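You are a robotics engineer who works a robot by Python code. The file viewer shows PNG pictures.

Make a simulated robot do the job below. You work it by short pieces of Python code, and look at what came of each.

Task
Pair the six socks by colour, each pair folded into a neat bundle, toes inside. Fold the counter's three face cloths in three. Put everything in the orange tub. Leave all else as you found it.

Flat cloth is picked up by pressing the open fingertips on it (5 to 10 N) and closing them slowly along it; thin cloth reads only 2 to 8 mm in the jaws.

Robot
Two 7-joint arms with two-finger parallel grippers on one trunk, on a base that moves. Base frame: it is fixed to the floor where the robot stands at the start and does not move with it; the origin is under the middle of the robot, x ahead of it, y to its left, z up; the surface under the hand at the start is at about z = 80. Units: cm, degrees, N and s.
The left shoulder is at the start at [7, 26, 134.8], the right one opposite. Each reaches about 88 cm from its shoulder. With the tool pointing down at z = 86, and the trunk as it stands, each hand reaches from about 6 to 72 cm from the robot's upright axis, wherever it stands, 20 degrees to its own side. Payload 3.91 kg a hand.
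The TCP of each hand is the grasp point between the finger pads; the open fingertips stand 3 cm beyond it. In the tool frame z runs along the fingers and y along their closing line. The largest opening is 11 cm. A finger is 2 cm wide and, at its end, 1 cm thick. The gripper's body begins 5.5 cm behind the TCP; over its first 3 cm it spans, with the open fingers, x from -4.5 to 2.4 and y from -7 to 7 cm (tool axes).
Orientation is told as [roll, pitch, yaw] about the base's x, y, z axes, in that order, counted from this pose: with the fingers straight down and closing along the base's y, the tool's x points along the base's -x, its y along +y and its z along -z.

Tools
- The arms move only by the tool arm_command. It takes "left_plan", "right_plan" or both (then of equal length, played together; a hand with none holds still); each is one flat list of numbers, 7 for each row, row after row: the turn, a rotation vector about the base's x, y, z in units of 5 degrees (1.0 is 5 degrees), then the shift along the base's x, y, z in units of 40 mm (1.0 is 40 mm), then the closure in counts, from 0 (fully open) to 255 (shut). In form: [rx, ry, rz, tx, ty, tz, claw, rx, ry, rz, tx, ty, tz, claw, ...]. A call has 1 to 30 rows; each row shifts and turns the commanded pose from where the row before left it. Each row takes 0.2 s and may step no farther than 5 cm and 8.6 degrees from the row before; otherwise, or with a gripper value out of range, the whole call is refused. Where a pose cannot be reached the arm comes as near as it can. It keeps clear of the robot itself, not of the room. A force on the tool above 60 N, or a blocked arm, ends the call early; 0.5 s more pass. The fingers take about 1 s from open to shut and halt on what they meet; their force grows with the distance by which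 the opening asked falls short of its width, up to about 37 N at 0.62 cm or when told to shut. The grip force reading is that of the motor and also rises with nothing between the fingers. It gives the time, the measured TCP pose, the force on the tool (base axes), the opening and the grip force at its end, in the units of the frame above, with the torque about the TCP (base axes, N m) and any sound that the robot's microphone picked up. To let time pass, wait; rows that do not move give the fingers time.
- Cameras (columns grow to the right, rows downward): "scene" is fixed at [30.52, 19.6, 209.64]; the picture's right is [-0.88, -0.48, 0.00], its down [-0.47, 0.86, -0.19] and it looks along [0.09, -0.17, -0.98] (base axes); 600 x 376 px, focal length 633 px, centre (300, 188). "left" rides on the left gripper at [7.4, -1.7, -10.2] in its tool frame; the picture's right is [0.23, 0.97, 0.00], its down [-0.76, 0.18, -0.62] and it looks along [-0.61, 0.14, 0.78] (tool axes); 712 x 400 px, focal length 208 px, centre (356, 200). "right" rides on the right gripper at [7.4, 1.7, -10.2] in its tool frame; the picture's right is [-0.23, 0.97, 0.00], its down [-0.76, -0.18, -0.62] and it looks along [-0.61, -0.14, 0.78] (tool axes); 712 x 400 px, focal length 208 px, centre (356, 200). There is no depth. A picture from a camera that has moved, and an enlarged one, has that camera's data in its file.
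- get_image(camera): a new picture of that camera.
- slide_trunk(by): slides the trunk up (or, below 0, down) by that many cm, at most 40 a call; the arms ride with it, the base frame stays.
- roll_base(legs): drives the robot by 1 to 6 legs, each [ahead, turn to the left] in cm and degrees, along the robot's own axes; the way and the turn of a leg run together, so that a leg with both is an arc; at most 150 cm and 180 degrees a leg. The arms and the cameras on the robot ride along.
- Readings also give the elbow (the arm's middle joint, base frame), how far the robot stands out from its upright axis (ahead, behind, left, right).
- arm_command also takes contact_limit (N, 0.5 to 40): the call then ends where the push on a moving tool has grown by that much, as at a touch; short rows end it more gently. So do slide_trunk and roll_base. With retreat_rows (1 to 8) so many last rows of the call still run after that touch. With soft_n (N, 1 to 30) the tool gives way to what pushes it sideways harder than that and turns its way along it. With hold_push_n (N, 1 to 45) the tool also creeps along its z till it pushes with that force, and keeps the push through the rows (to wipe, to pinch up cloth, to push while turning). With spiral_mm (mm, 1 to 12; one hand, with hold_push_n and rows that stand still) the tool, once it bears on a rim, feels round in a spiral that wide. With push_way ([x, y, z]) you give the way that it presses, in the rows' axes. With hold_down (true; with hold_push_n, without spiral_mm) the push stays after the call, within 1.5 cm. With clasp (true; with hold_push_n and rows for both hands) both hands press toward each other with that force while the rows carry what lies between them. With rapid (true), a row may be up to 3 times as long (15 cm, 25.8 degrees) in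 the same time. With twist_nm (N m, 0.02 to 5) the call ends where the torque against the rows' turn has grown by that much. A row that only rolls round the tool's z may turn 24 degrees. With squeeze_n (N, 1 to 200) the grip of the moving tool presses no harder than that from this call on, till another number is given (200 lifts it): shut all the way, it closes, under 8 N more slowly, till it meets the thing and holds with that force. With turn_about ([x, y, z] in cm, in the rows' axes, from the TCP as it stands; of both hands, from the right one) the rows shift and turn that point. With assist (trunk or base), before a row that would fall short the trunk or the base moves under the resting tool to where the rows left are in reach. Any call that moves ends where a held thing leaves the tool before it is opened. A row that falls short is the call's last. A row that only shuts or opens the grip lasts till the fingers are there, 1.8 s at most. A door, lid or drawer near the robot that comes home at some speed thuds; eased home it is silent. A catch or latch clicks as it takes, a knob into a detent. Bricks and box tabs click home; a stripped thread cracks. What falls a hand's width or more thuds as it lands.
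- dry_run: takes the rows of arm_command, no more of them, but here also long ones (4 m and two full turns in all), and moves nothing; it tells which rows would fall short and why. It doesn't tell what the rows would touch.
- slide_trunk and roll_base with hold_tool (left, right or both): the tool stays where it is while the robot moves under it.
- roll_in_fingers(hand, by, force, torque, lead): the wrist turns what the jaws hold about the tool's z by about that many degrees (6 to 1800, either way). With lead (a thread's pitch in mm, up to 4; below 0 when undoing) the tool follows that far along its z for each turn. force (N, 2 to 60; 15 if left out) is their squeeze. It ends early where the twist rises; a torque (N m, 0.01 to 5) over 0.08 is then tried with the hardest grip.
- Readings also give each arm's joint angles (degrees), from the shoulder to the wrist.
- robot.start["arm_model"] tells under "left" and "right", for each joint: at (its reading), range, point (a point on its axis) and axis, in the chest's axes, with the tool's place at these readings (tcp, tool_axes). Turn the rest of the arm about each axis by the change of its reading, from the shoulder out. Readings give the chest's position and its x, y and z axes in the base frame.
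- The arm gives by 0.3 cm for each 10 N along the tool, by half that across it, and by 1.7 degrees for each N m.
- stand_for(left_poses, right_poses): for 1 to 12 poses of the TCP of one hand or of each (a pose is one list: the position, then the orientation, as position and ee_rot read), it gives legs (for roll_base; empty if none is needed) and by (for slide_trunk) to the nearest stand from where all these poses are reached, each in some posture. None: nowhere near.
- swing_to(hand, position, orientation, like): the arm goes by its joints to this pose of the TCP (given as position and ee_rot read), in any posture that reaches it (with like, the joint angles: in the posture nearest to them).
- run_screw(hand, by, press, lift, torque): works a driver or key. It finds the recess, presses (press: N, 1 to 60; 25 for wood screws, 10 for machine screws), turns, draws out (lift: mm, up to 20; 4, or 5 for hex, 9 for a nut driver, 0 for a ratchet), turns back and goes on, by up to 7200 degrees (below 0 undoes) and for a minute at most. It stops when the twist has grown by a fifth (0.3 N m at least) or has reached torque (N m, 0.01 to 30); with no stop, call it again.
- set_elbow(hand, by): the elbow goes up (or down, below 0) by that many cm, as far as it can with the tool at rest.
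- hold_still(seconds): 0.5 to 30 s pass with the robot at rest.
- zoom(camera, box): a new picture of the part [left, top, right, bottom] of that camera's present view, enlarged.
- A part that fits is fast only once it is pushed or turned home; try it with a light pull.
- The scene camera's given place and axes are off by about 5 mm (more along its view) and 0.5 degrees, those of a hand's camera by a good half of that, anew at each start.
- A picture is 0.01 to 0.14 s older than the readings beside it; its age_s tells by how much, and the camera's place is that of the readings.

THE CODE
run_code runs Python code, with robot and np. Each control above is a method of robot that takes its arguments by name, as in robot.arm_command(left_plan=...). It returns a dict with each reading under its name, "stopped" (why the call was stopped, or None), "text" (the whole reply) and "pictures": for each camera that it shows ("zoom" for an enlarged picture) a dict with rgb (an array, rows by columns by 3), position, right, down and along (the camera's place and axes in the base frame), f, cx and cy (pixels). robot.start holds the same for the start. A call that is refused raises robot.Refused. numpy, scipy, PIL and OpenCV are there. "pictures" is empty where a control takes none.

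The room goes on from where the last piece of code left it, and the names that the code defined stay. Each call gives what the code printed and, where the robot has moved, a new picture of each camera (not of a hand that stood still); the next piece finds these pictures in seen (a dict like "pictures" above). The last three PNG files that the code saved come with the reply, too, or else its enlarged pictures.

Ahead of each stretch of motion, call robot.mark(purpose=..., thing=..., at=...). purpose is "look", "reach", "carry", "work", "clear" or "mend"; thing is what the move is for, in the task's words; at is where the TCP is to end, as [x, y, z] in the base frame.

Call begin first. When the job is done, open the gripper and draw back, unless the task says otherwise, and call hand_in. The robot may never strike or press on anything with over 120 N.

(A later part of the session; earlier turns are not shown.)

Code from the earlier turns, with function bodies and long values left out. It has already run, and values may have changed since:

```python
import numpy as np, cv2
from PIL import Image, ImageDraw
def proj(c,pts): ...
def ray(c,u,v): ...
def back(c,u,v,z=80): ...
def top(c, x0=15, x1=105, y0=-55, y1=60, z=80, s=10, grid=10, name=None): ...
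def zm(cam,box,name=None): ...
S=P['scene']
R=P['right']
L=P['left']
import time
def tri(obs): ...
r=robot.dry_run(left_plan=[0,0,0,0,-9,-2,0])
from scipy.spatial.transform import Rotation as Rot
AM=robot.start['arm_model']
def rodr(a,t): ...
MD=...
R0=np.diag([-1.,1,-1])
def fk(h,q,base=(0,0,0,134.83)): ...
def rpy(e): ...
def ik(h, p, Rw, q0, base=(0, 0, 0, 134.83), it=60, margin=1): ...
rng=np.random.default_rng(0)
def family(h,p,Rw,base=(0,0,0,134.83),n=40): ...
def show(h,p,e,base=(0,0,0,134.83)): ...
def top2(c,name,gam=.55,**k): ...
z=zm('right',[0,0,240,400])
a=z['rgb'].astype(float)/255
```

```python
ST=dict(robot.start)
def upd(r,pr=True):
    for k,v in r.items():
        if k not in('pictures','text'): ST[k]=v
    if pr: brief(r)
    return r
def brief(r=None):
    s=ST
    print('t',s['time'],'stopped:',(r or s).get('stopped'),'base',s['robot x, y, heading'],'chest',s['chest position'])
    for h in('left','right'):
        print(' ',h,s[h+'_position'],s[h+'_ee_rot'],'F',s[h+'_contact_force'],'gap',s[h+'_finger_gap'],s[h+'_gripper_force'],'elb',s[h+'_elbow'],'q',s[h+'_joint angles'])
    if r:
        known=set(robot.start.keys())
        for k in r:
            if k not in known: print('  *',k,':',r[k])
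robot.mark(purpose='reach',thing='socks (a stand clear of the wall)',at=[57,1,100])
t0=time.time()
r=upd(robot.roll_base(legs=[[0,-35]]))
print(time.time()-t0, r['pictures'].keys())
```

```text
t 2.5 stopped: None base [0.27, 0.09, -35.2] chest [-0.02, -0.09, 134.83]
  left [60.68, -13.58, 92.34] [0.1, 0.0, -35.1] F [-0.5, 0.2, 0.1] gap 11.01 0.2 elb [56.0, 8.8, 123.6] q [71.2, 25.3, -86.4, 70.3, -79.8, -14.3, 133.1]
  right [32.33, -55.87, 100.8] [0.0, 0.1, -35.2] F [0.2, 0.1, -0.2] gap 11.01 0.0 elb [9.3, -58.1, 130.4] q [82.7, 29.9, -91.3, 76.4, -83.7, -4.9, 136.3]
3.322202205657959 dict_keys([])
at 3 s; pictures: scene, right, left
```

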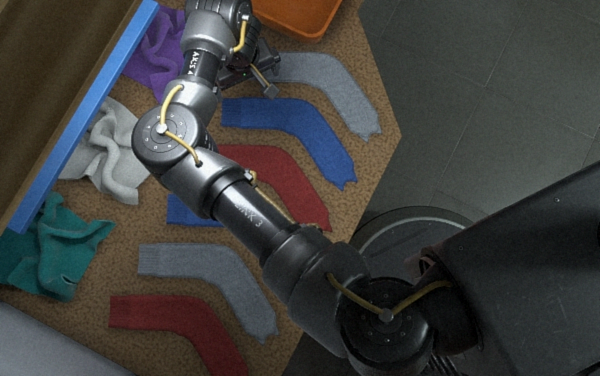

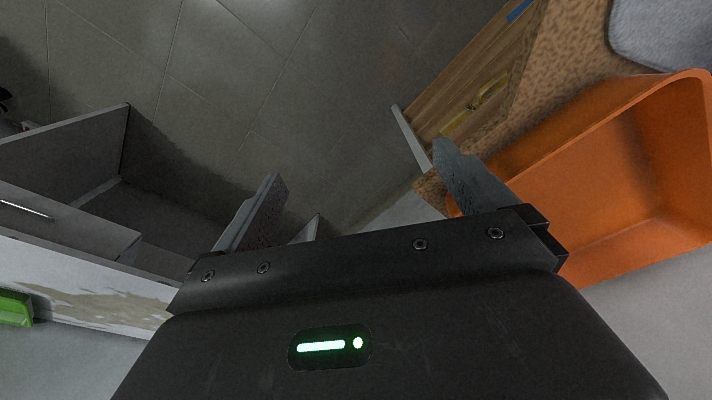

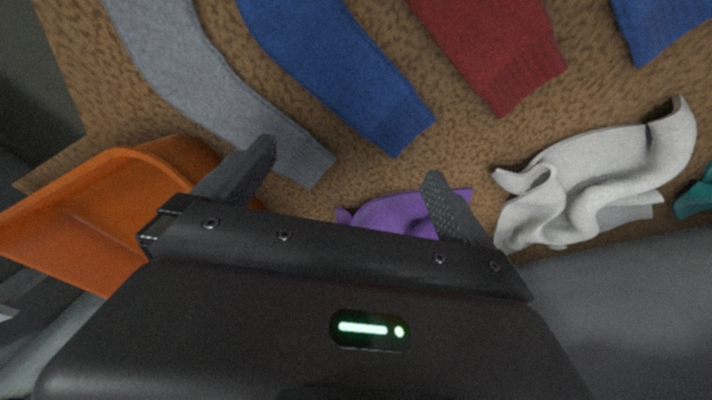

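```python
P1=dict(seen)
R1=P1['right'];L1=P1['left'];S1=P1['scene']
def big(c,name,s=2,g=.65,box=None):
    im=Image.fromarray(c['rgb'])
    if box: im=im.crop(box)
    im=im.resize((int(im.width*s),int(im.height*s)),Image.LANCZOS)
    Image.fromarray(((np.asarray(im)/255.)**g*255).astype(np.uint8)).save(name)
big(R1,'a.png');top2(R1,'b.png',x0=-140,x1=120,y0=-240,y1=0,z=0,s=4,grid=20)
top2(S1,'c.png',gam=.7,x0=20,x1=100,y0=-50,y1=60)
```

```text
at 3 s; pictures: a.png, b.png, c.png
```

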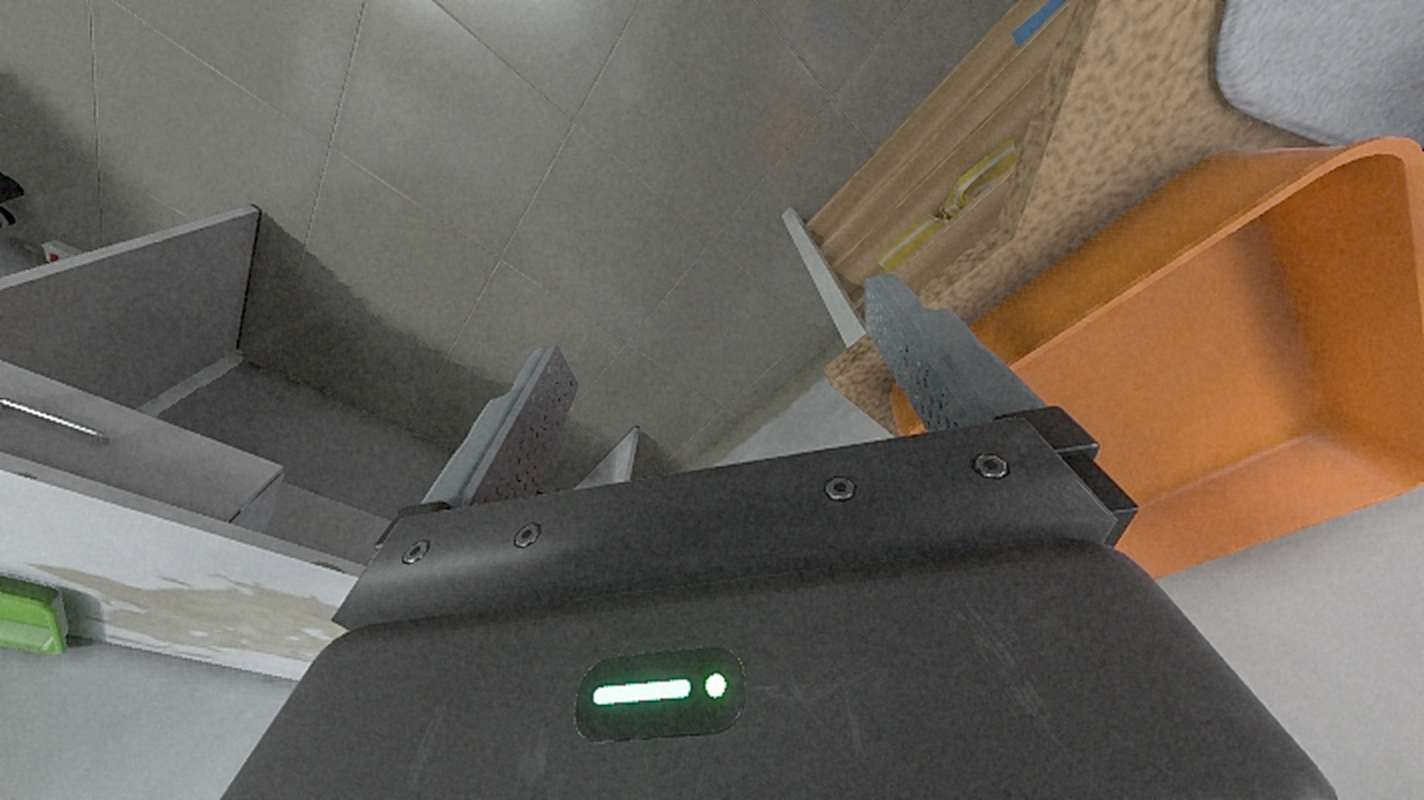

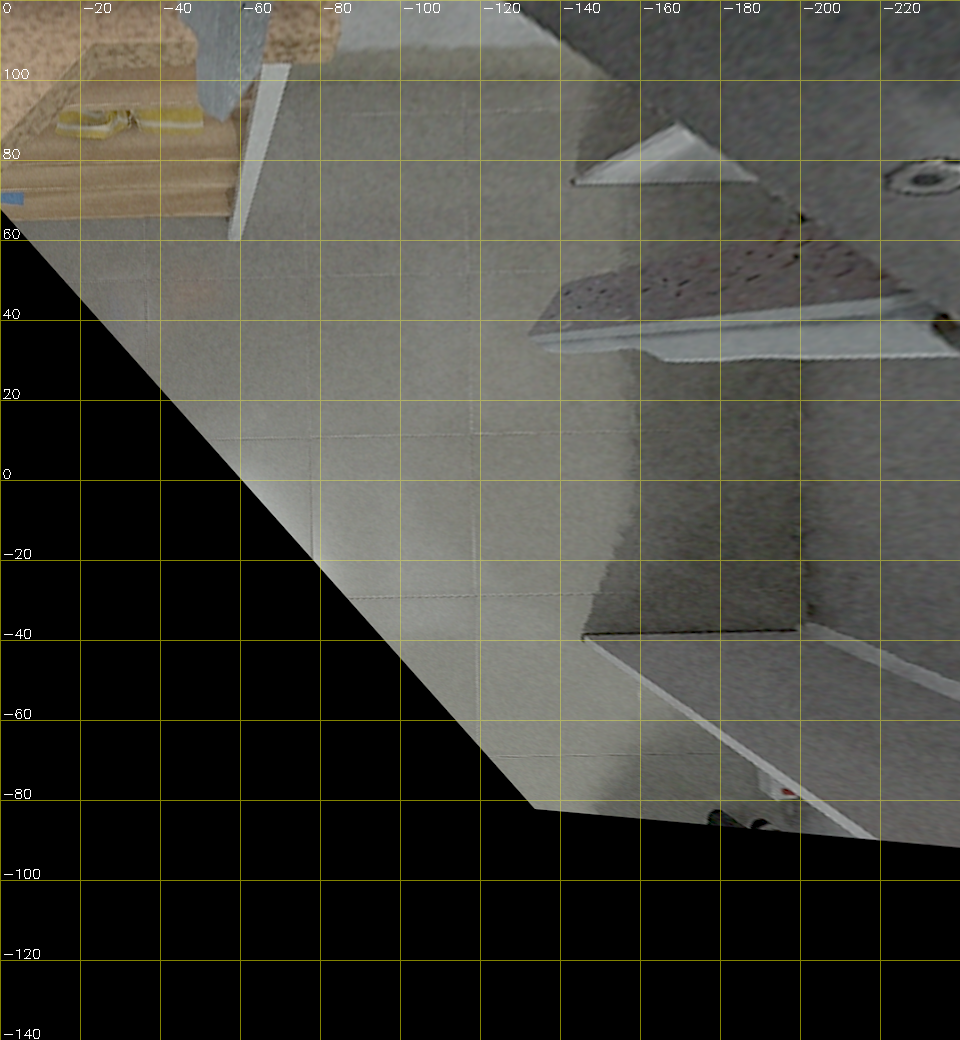

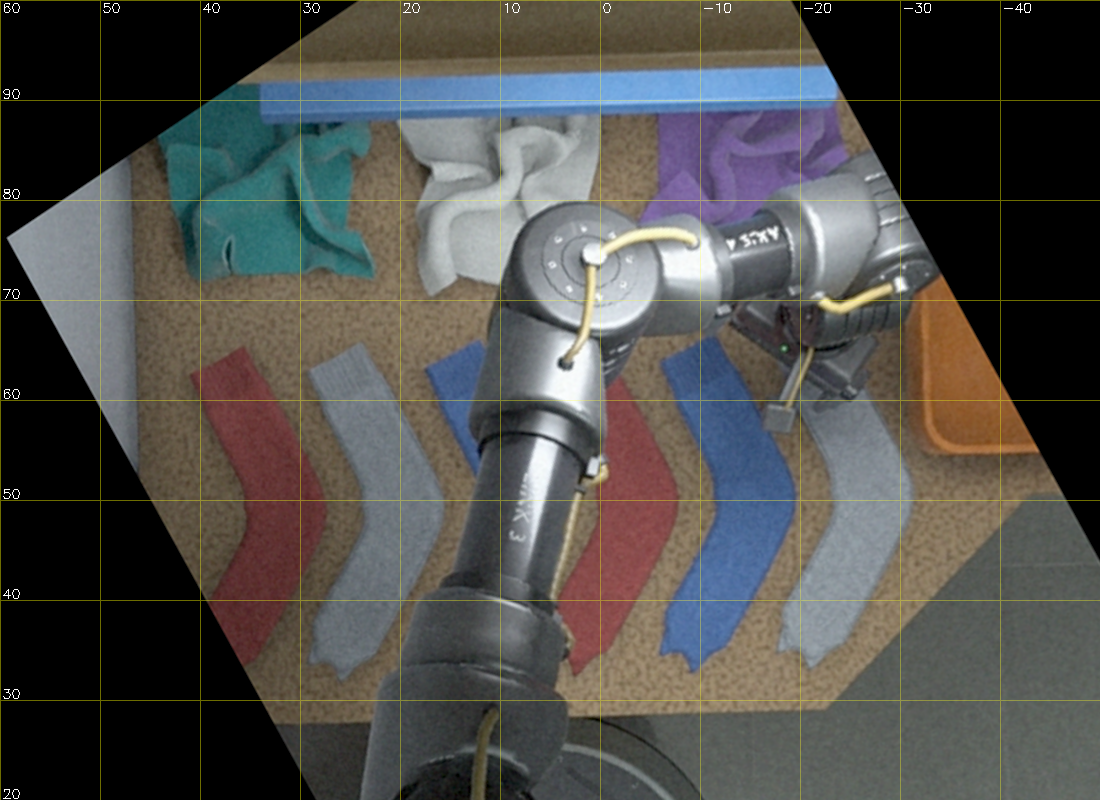

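```python
from scipy.interpolate import PchipInterpolator
from scipy.spatial.transform import Slerp
GR={'left':0,'right':0}
def g2c(g): return float(np.clip(255*(1-g/11.0),0,255))
def pose(h): return np.array(ST[h+'_position'],float),rpy(ST[h+'_ee_rot'])
def basenow():
    c=ST['chest position'];a=ST['chest axes']
    return (c[0],c[1],ST['robot x, y, heading'][2],c[2])
def asR(e): 
    e=np.array(e,float)
    return e if e.shape==(3,3) else rpy(e)
def plan(W,v=3.5,w=7.5,n=None,ease=True,start=None):
    """W: {hand:[(pos,rot,gap),...]} equal counts; None keeps the last value. Gives poses per row."""
    hs=list(W);K=len(W[hs[0]]);full={}
    for h in hs:
        p,Rw=pose(h) if not start else start[h][:2];g=GR[h] if not start else start[h][2]
        L=[(p,Rw,g)]
        for wp in W[h]:
            wp=list(wp)+[None]*(3-len(wp))
            p=p if wp[0] is None else np.array(wp[0],float);Rw=Rw if wp[1] is None else asR(wp[1]);g=g if wp[2] is None else g2c(wp[2])
            L.append((p,Rw,g))
        full[h]=L
    T=[0]
    for k in range(K):
        d=max(max(np.linalg.norm(full[h][k+1][0]-full[h][k][0])/v,np.degrees(Rot.from_matrix(full[h][k+1][1]@full[h][k][1].T).magnitude())/w) for h in hs)
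        T.append(T[-1]+max(d,.3))
    T=np.array(T);N=n or int(np.ceil(T[-1]+(1.5 if ease else 0)))
    while True:
        sp=np.ones(N)
        if ease and N>=4: sp[0]=sp[-1]=.4;sp[1]=sp[-2]=.8
        t=np.r_[0,np.cumsum(sp)]/sp.sum()*T[-1];t[-1]=T[-1]
        out={};ok=True
        for h in hs:
            ps=np.array([a[0] for a in full[h]])
            pp=PchipInterpolator(T,ps)(t) if K>1 else ps[0]+np.outer(t/T[-1],ps[1]-ps[0])
            rr=Slerp(T,Rot.from_matrix([a[1] for a in full[h]]))(np.clip(t,0,T[-1]))
            gg=np.interp(t,T,[a[2] for a in full[h]])
            out[h]=(pp,rr,gg)
            if np.linalg.norm(np.diff(pp,axis=0),axis=1).max()>4.9 or np.degrees((rr[1:]*rr[:-1].inv()).magnitude()).max()>8.5: ok=False
        if ok: return out
        N+=1
def rows(o):
    pp,rr,gg=o
    return np.c_[np.degrees((rr[1:]*rr[:-1].inv()).as_rotvec())/5,np.diff(pp,axis=0)/4,np.round(gg[1:])]
def check(out,base=None,q0=None,pr=True):
    res={}
    for h,(pp,rr,gg) in out.items():
        q=np.array(ST[h+'_joint angles'] if q0 is None else q0[h]);E=[];er=[];Wr=[];Q=[]
        for p,r_ in zip(pp,rr):
            q,e,pts=ik(h,p,r_.as_matrix(),q,base or basenow());E.append(pts[3]);Wr.append(pts[4]);er.append(e);Q.append(q)
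        E=np.array(E);Wr=np.array(Wr);res[h]=q
        if pr: print(h,'rows',len(pp)-1,'maxerr',round(max(er),2),'elbow max',E.max(0).round(0),'min',E.min(0).round(0),'wrist max',Wr.max(0).round(0),'end q',q.round(0))
    return res
def dry(out):
    kw={h+'_plan':[float(x) for x in rows(o)[:30].ravel()] for h,o in out.items()}
    print('dry:',robot.dry_run(**kw)['text'])
def run(out,pr=True,**kw):
    Rw={h:rows(o) for h,o in out.items()};N=len(next(iter(Rw.values())))
    parts=int(np.ceil(N/30));ed=np.linspace(0,N,parts+1).astype(int)
    for a,b in zip(ed[:-1],ed[1:]):
        r=robot.arm_command(**{h+'_plan':[float(x) for x in Rw[h][a:b].ravel()] for h in Rw},**kw)
        for h in Rw: GR[h]=Rw[h][b-1,6]
        upd(r,pr and (b==N or bool(r['stopped'])))
        if r['stopped']: break
    return r
def loc2w(p,b=None):
    b=b or basenow();return rodr([0,0,1],np.radians(b[2]))@np.array(p,float)+[b[0],b[1],0]
hd=basenow()[2]
o=plan({'left':[(loc2w([46,22,96]),[0,0,hd-30],8)],'right':[(loc2w([34,-24,98]),[0,0,hd+63],None)]})
check(o);dry(o)
```

```text
left rows 10 maxerr 0.01 elbow max [ 57.  13. 126.] min [ 56.   9. 124.] wrist max [ 63.  -9. 122.] end q [ 75.  33. -93. 107. -83. -15. 133.]
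right rows 10 maxerr 0.01 elbow max [  9. -58. 131.] min [  3. -61. 128.] wrist max [ 32. -40. 128.] end q [  79.   38. -102.  136.  -83.  -20.  125.]
dry: every row is in reach
at 3 s; pictures: scene
```

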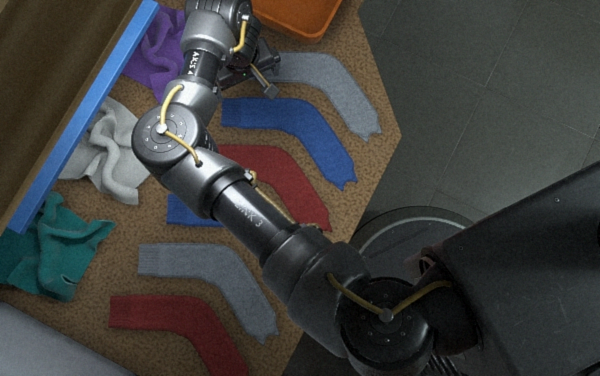

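```python
robot.mark(purpose='reach',thing='blue sock',at=[53,3,96])
o=plan({'left':[(loc2w([49,24,96]),[0,0,hd-63],None)],'right':[(loc2w([38,-24,98]),[0,0,hd+63],None)]})
check(o)
r=run(o)
if not r['stopped']:
    r=upd(robot.roll_base(legs=[[0,-45],[21.4,0],[0,80]]))
```

```text
left rows 10 maxerr 0.02 elbow max [ 58.  14. 126.] min [ 56.   9. 124.] wrist max [ 63.  -9. 123.] end q [ 75.  34. -91. 100. -83. -14.  92.]
right rows 10 maxerr 0.02 elbow max [  9. -58. 131.] min [  4. -60. 128.] wrist max [ 32. -43. 128.] end q [ 78.  38. -99. 128. -83. -17. 116.]
t 4.9 stopped: None base [0.27, 0.09, -35.2] chest [0.03, 0.0, 134.82]
  left [53.93, -8.62, 96.0] [0.1, 0.0, -98.2] F [-0.2, 0.3, 0.4] gap 11.01 0.2 elb [58.2, 12.9, 130.8] q [84.8, 32.7, -108.0, 101.8, -70.4, -8.6, 95.2]
  right [17.21, -41.5, 98.03] [-0.3, -0.3, 27.7] F [0.3, 0.3, -0.1] gap 11.01 0.0 elb [5.3, -60.3, 132.0] q [86.9, 36.6, -111.7, 128.7, -72.6, -16.8, 117.1]
  * left joints allow a turn about the tool's z of : [270.0, -80.0]
  * right joints allow a turn about the tool's z of : [50.0, -290.0]
t 12.2 stopped: None base [3.61, -20.85, 0.5] chest [3.89, -20.84, 134.82]
  left [52.84, 3.16, 96.01] [0.0, 0.1, -62.8] F [0.0, 0.1, 0.1] gap 11.01 0.1 elb [44.0, 23.2, 130.8] q [84.7, 32.7, -107.8, 101.8, -70.6, -8.5, 95.4]
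  right [41.88, -44.82, 98.02] [0.0, 0.0, 63.3] F [-0.1, 0.2, -0.1] gap 11.01 0.0 elb [43.0, -67.0, 132.0] q [87.0, 36.5, -111.6, 128.4, -72.7, -16.2, 116.6]
at 12 s; pictures: scene, right, left
```

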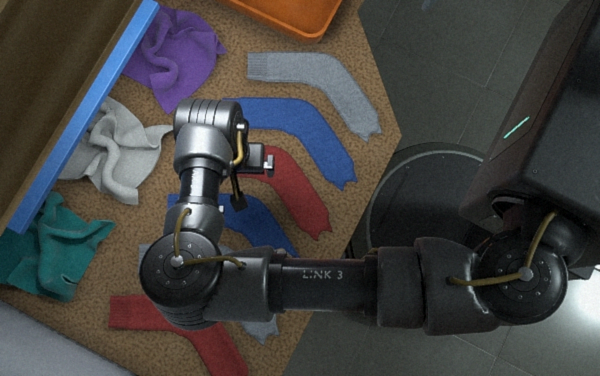

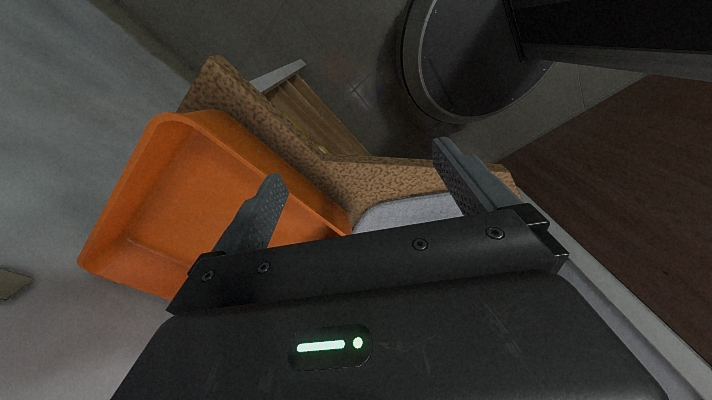

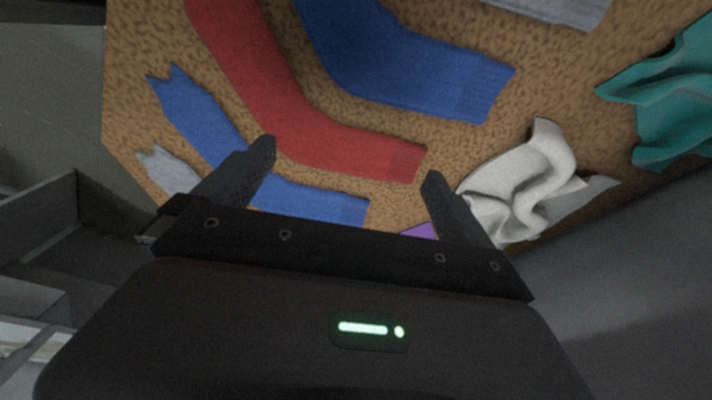

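```python
P2=dict(seen);R2=P2['right'];L2=P2['left'];S2=P2['scene']
big(R2,'a.png')
top2(L2,'b.png',gam=.7,x0=25,x1=100,y0=-35,y1=45,s=12,grid=5)
top2(S,'c.png',gam=.7,x0=25,x1=75,y0=-35,y1=45,s=14,grid=5)
```

```text
at 12 s; pictures: a.png, b.png, c.png
```

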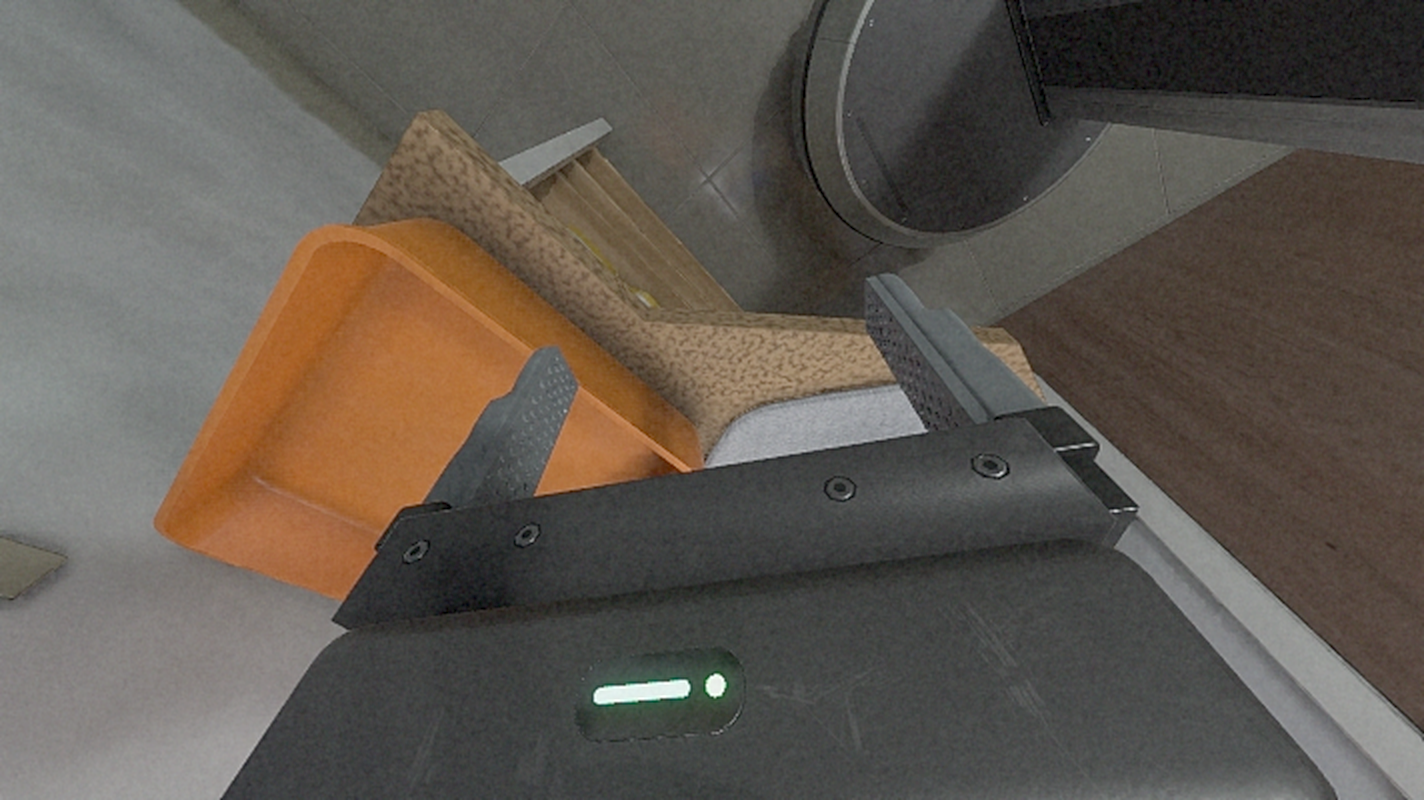

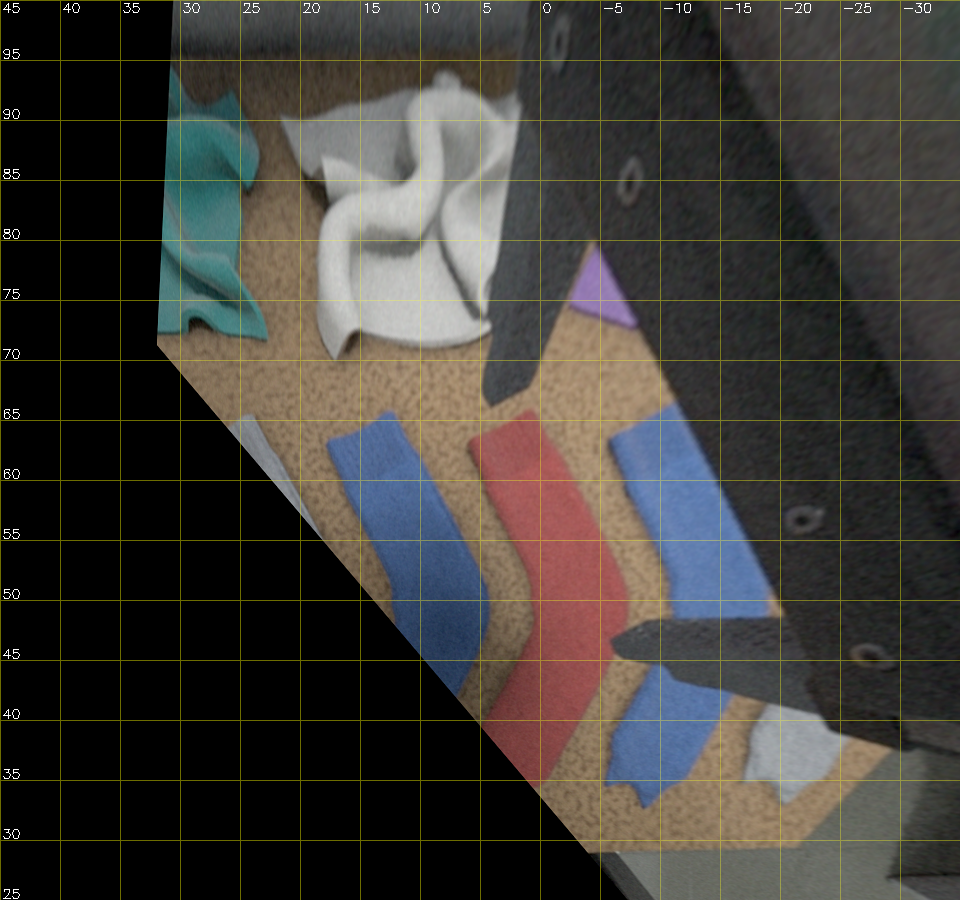

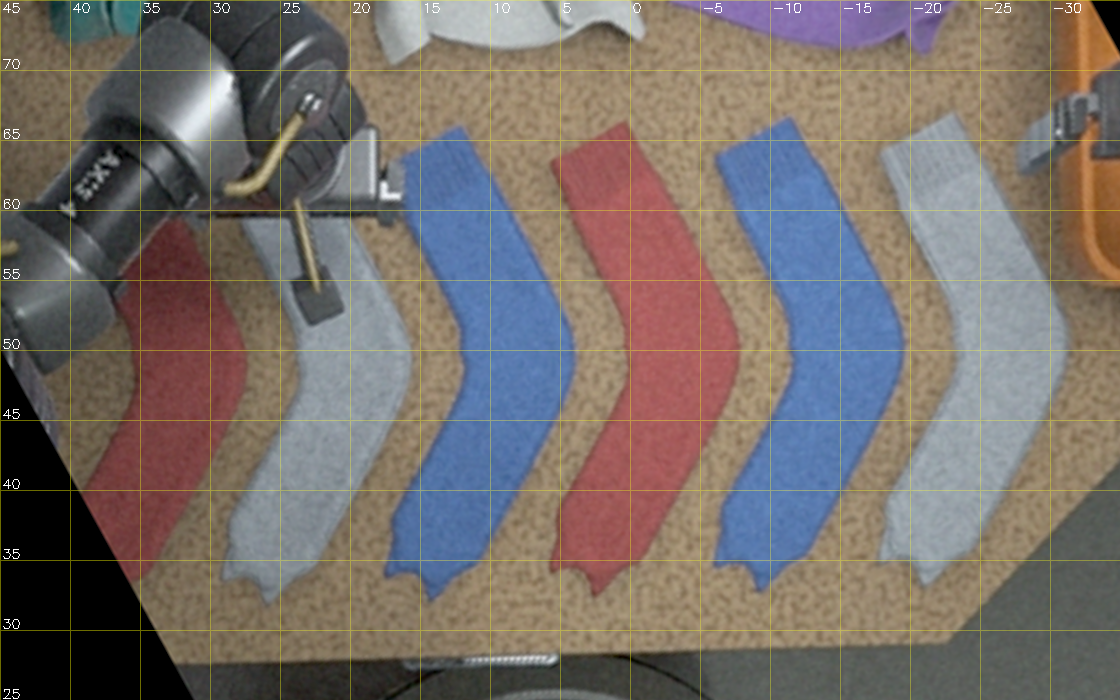

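```python
def u(a): return np.array([np.cos(np.radians(a)),np.sin(np.radians(a)),0])
robot.mark(purpose='reach',thing='blue sock',at=[61.4,13.3,83.3])
o=plan({'left':[([60.3,12.1,89],[0,0,-63],4.6),([61.4,13.3,85.0],None,4.6)]},v=3)
check(o);r=run(o)
Lpre=r['pictures']['left'];big(Lpre,'a.png')
def still(hs,n,g=None,**kw):
    if isinstance(hs,str):hs=[hs]
    pl={}
    for h in hs:
        gg=g[h] if isinstance(g,dict) else g
        cs=np.full(n,GR[h]) if gg is None else np.linspace(GR[h],g2c(gg),n+1)[1:].round()
        pl[h+'_plan']=[float(x) for c in cs for x in [0,0,0,0,0,0,c]];GR[h]=cs[-1]
    return upd(robot.arm_command(**pl,**kw))
r=still('left',5,hold_push_n=7)
```

```text
left rows 8 maxerr 0.0 elbow max [ 44.  24. 131.] min [ 43.  21. 125.] wrist max [ 61.  13. 123.] end q [  75.   29. -114.   61.  -56.    2.   63.]
t 14.3 stopped: None base [3.61, -20.85, 0.5] chest [3.88, -20.8, 134.82]
  left [61.42, 13.33, 84.98] [0.0, -0.3, -63.0] F [-0.4, 0.8, 0.1] gap 4.59 0.0 elb [43.4, 21.7, 124.3] q [74.1, 30.0, -112.2, 62.0, -56.8, 1.3, 62.0]
  right [41.87, -44.81, 98.04] [0.0, 0.0, 63.3] F [0.0, 0.2, -0.2] gap 11.01 0.2 elb [42.9, -67.0, 132.0] q [87.0, 36.5, -111.6, 128.3, -72.7, -16.2, 116.6]
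  * left joints allow a turn about the tool's z of : [250.0, -130.0]
Traceback (most recent call last):
  File "code12", line 6, in <module>
    Lpre=r['pictures']['left'];big(Lpre,'a.png')
         ~~~~~~~~~~~~~^^^^^^^^
KeyError: 'left'
at 14 s; pictures: scene, left
```

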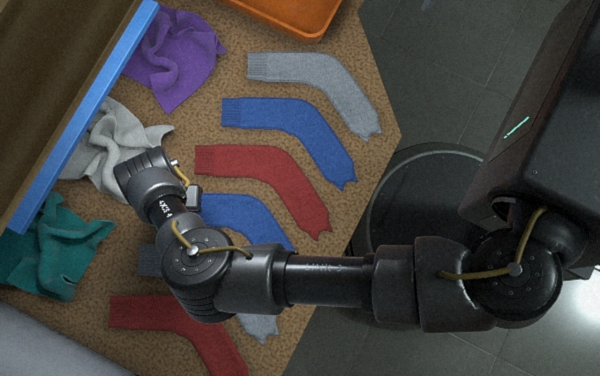

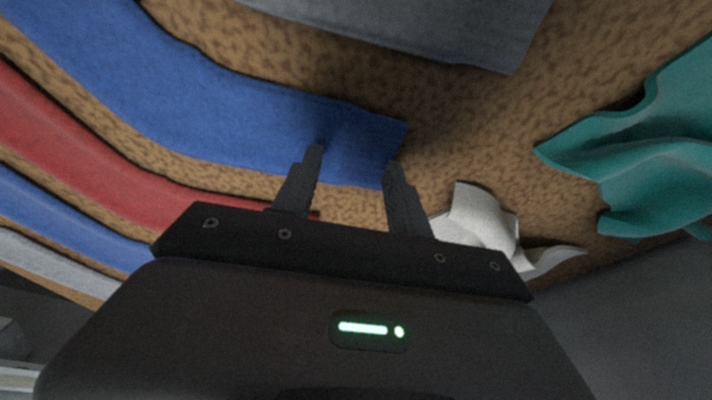

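```python
def still(hs,n,g=None,**kw):
    if isinstance(hs,str):hs=[hs]
    pl={}
    for h in hs:
        gg=g[h] if isinstance(g,dict) else g
        cs=np.full(n,GR[h]) if gg is None else np.linspace(GR[h],g2c(gg),n+1)[1:].round()
        pl[h+'_plan']=[float(x) for c in cs for x in [0,0,0,0,0,0,c]];GR[h]=cs[-1]
    return upd(robot.arm_command(**pl,**kw))
def img(c): return robot.get_image(camera=c)['pictures'][c]
r=still('left',6,hold_push_n=7)
print(r['text'])
big(img('left'),'a.png',box=(200,50,520,260),s=4)
```

```text
t 15.8 stopped: None base [3.62, -20.85, 0.5] chest [3.89, -20.79, 134.82]
  left [61.38, 13.34, 83.56] [0.0, -0.2, -63.0] F [0.1, 0.4, 0.2] gap 4.59 0.1 elb [43.4, 21.1, 123.3] q [72.5, 29.0, -112.4, 59.4, -55.5, 1.7, 60.9]
  right [41.87, -44.81, 98.04] [0.0, 0.0, 63.3] F [0.0, 0.3, -0.1] gap 11.01 0.2 elb [42.9, -67.0, 132.0] q [87.0, 36.5, -111.6, 128.4, -72.7, -16.2, 116.6]
  * left_mean force : [-0.04, 0.24, 0.09]
  * right_mean force : [-0.06, 0.24, -0.08]
  * left joints allow a turn about the tool's z of : [250.0, -130.0]
time: 15.8
left_position: [61.38, 13.34, 83.56]
left_ee_rot: [0.0, -0.2, -63.0]
left_contact_force: [0.1, 0.4, 0.2]
left_mean force: [-0.04, 0.24, 0.09]
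left_ft_torque: [-0.06, 0.02, 0.01]
left_finger_gap: 4.59
left_gripper_force: 0.1
left_joint angles: [72.5, 29.0, -112.4, 59.4, -55.5, 1.7, 60.9]
left_elbow: [43.4, 21.1, 123.3]
right_position: [41.87, -44.81, 98.04]
right_ee_rot: [0.0, 0.0, 63.3]
right_contact_force: [0.0, 0.3, -0.1]
right_mean force: [-0.06, 0.24, -0.08]
right_ft_torque: [-0.04, -0.01, 0.01]
right_finger_gap: 11.01
right_gripper_force: 0.2
right_joint angles: [87.0, 36.5, -111.6, 128.4, -72.7, -16.2, 116.6]
right_elbow: [42.9, -67.0, 132.0]
left joints allow a turn about the tool's z of: [250.0, -130.0]
trunk travel left (down, up): [-85.8, 8.2]
robot x, y, heading: [3.62, -20.85, 0.5]
stands out: [64.0, 28.0, 50.0, 54.0]
chest position: [3.89, -20.79, 134.82]
chest axes: [[1.0, 0.001, -0.0002], [-0.001, 1.0, 0.0], [0.0002, 0.0, 1.0]]
at 16 s; pictures: scene, left, a.png
```

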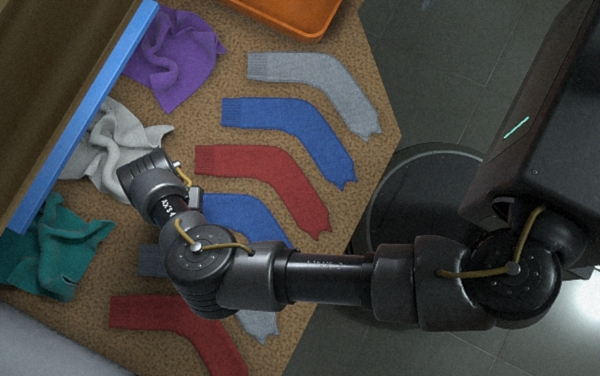

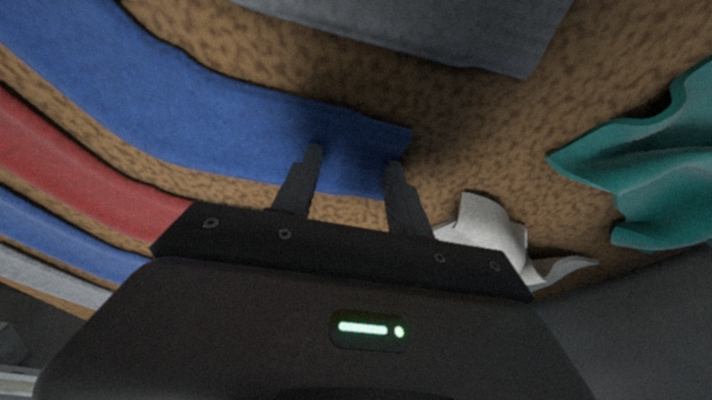

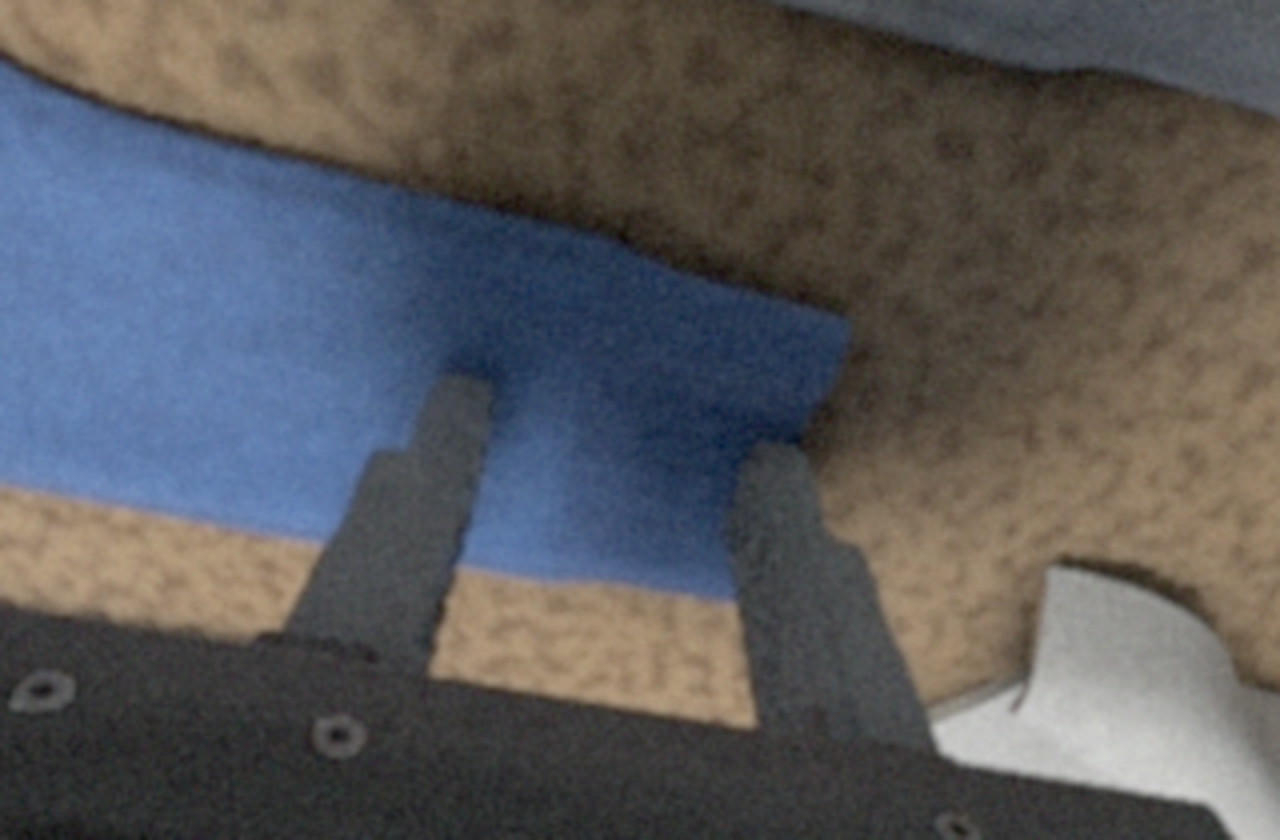

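```python
def pinch(hs,pre=5,n=9,g=0,f=7,post=2,**kw):
    if isinstance(hs,str):hs=[hs]
    pl={}
    for h in hs:
        cs=np.r_[np.full(pre,GR[h]),np.linspace(GR[h],g2c(g),n+1)[1:].round(),np.full(post,round(g2c(g)))]
        pl[h+'_plan']=[float(x) for c in cs for x in [0,0,0,0,0,0,c]];GR[h]=cs[-1]
    return upd(robot.arm_command(**pl,hold_push_n=f,**kw))
r=pinch('left',pre=6)
big(img('left'),'a.png',box=(200,50,520,260),s=4)
```

```text
t 21.2 stopped: None base [3.62, -20.85, 0.5] chest [3.83, -20.85, 134.82]
  left [61.48, 13.29, 83.23] [0.2, -0.1, -63.1] F [1.2, 0.8, 6.9] gap 0.3 37.1 elb [43.4, 20.8, 123.0] q [72.0, 28.5, -112.3, 58.3, -55.3, 1.6, 60.4]
  right [41.82, -44.85, 98.05] [0.0, 0.0, 63.3] F [0.1, 0.3, -0.3] gap 11.01 0.0 elb [42.9, -67.0, 132.0] q [87.0, 36.5, -111.6, 128.4, -72.7, -16.2, 116.6]
  * left_mean force : [-0.23, 0.65, 6.48]
  * right_mean force : [-0.05, 0.31, -0.19]
  * left joints allow a turn about the tool's z of : [250.0, -360.0]
at 21 s; pictures: scene, left, a.png
```

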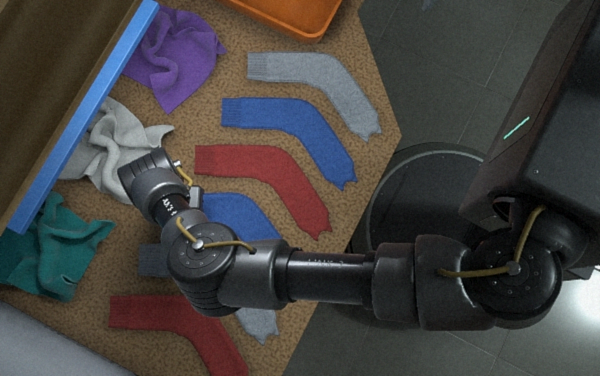

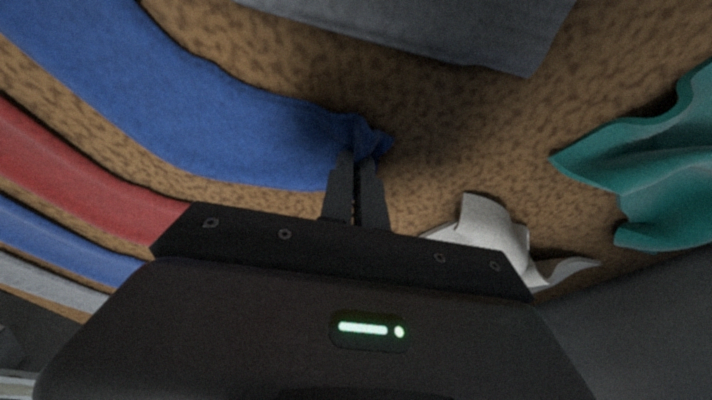

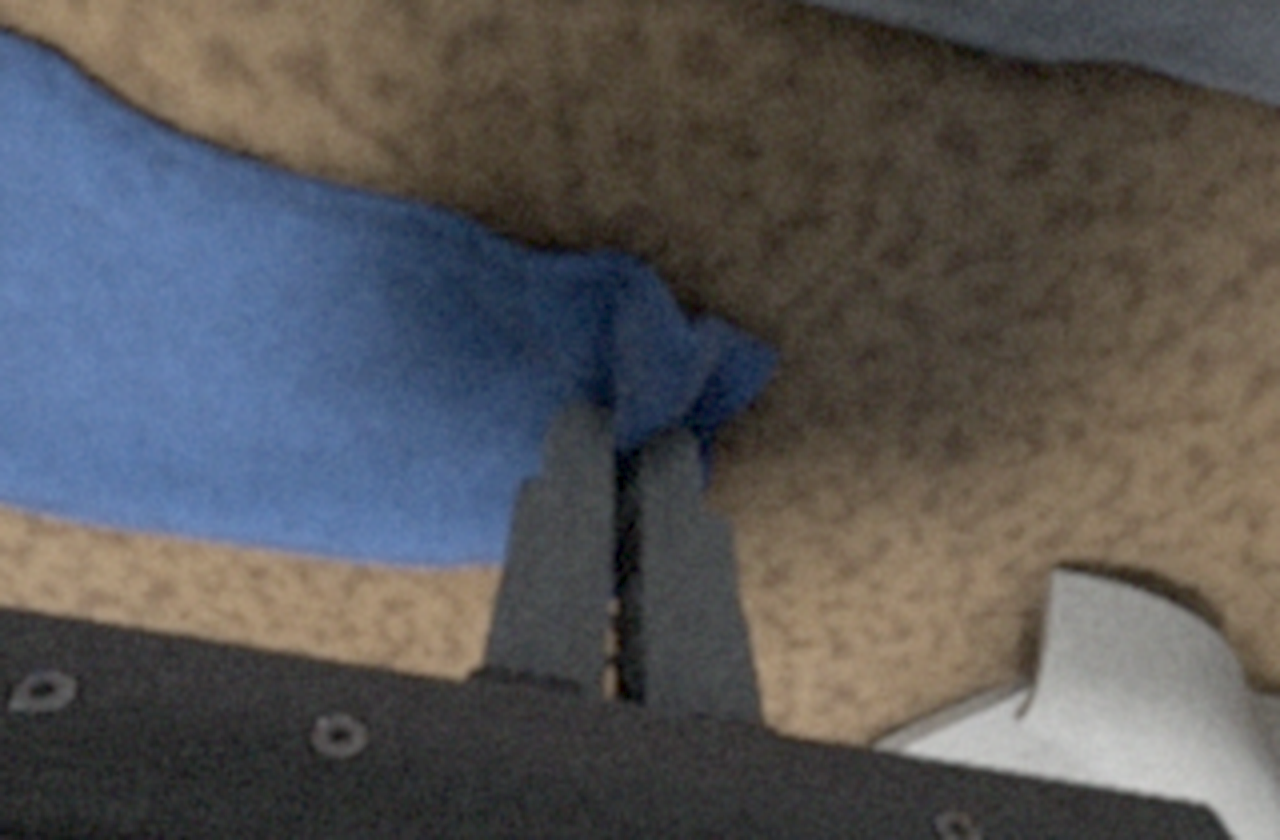

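```python
robot.mark(purpose='carry',thing='blue sock',at=[41,-14,112])
o=plan({'left':[([53.5,10.5,93],[0,0,-63]),([46,8.5,103],),([42,5.5,111.5],),([41,-4,113],),([41,-14,112],)]},v=3.0)
check(o);dry(o)
r=run(o)
r=upd(robot.hold_still(seconds=1))
```

```text
left rows 20 maxerr 0.01 elbow max [ 48.  30. 143.] min [ 39.   8. 123.] wrist max [ 61.  13. 140.] end q [102.   9. -95. 127. -80.   7. 145.]
dry: every row is in reach
t 25.7 stopped: None base [3.61, -20.85, 0.5] chest [3.88, -20.81, 134.86]
  left [40.93, -13.95, 111.72] [-0.3, -0.1, -63.0] F [-0.1, 0.0, 0.2] gap 0.3 37.3 elb [46.8, 7.4, 147.0] q [110.0, 7.7, -106.6, 128.1, -66.9, 7.4, 145.9]
  right [41.86, -44.81, 98.04] [0.0, 0.0, 63.3] F [0.0, 0.5, -0.3] gap 11.01 0.1 elb [42.9, -67.0, 132.0] q [86.8, 36.5, -111.5, 128.3, -72.8, -16.3, 116.5]
  * left joints allow a turn about the tool's z of : [310.0, -20.0]
t 27.1 stopped: None base [3.62, -20.85, 0.5] chest [3.89, -20.81, 134.86]
  left [40.94, -13.95, 111.73] [-0.3, -0.1, -63.0] F [-0.1, 0.0, 0.4] gap 0.3 36.5 elb [46.8, 7.4, 147.0] q [110.0, 7.7, -106.6, 128.1, -66.9, 7.4, 145.9]
  right [41.87, -44.82, 98.03] [0.0, 0.0, 63.3] F [0.1, 0.5, -0.4] gap 11.01 0.0 elb [42.9, -67.0, 132.0] q [86.8, 36.6, -111.5, 128.3, -72.8, -16.3, 116.5]
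  * left_mean force : [0.07, 0.13, 0.23]
  * right_mean force : [0.01, 0.51, -0.28]
at 27 s; pictures: scene, left
```

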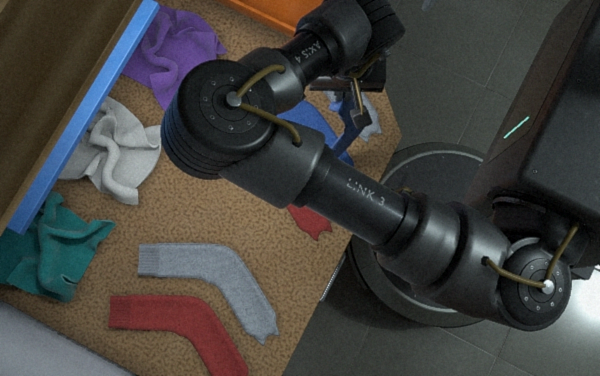

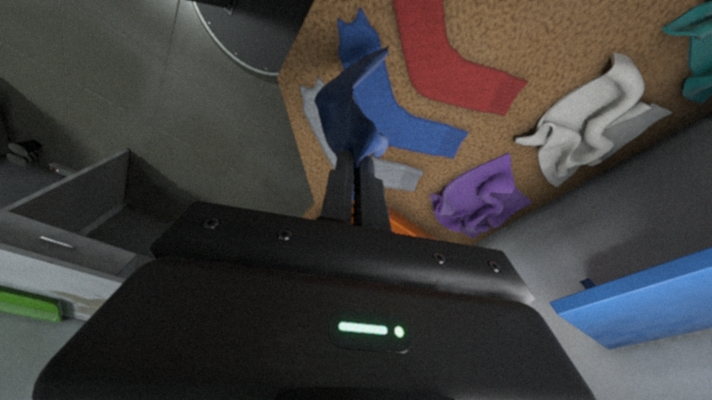

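```python
P3=dict(seen);L3=P3['left'];S3=P3['scene']
z=zm('left',[280,0,440,180]);big(z,'a.png',s=2);ZL=z
z=zm('scene',[280,70,420,190]);big(z,'b.png',s=2);ZS=z
print(ZL['rgb'].shape,ZS['rgb'].shape)
big(img('right'),'c.png')
print('shelf right end, upper front',tri([(S,143+7,0),(L3,551,303)]), tri([(S,158,5),(L3,551,303)]))
for u_,v_ in [(551,303),(610,348),(712,250),(712,327),(556,312)]:
    print(u_,v_,[back(L3,u_,v_,z).round(1) for z in (106,108,110,112)])
```

```text
(400, 712, 3) (376, 600, 3)
shelf right end, upper front (array([ 79.13013179, -13.9461013 , 107.1998411 ]), [array([-1.1,  2.3]), array([-2.3,  1.9])]) (array([ 77.11016951, -13.6440742 , 107.88453626]), [array([-1.,  2.]), array([-2.1,  1.7])])
551 303 [array([ 82.2, -13.9, 106. ]), array([ 76.4, -13.2, 108. ]), array([ 70.7, -12.5, 110. ]), array([ 64.9, -11.8, 112. ])]
610 348 [array([115.7, -13.6, 106. ]), array([105.7, -13. , 108. ]), array([ 95.8, -12.3, 110. ]), array([ 85.9, -11.6, 112. ])]
712 250 [array([ 82.1,   3.9, 106. ]), array([ 76.4,   2.4, 108. ]), array([ 70.6,   0.9, 110. ]), array([ 64.9,  -0.6, 112. ])]
712 327 [array([115.7,   2.1, 106. ]), array([105.8,   0.8, 108. ]), array([ 95.8,  -0.5, 110. ]), array([ 85.9,  -1.8, 112. ])]
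556 312 [array([ 86.4, -14.6, 106. ]), array([ 80.1, -13.8, 108. ]), array([ 73.8, -13. , 110. ]), array([ 67.6, -12.2, 112. ])]
at 28 s; pictures: a.png, b.png, c.png
```

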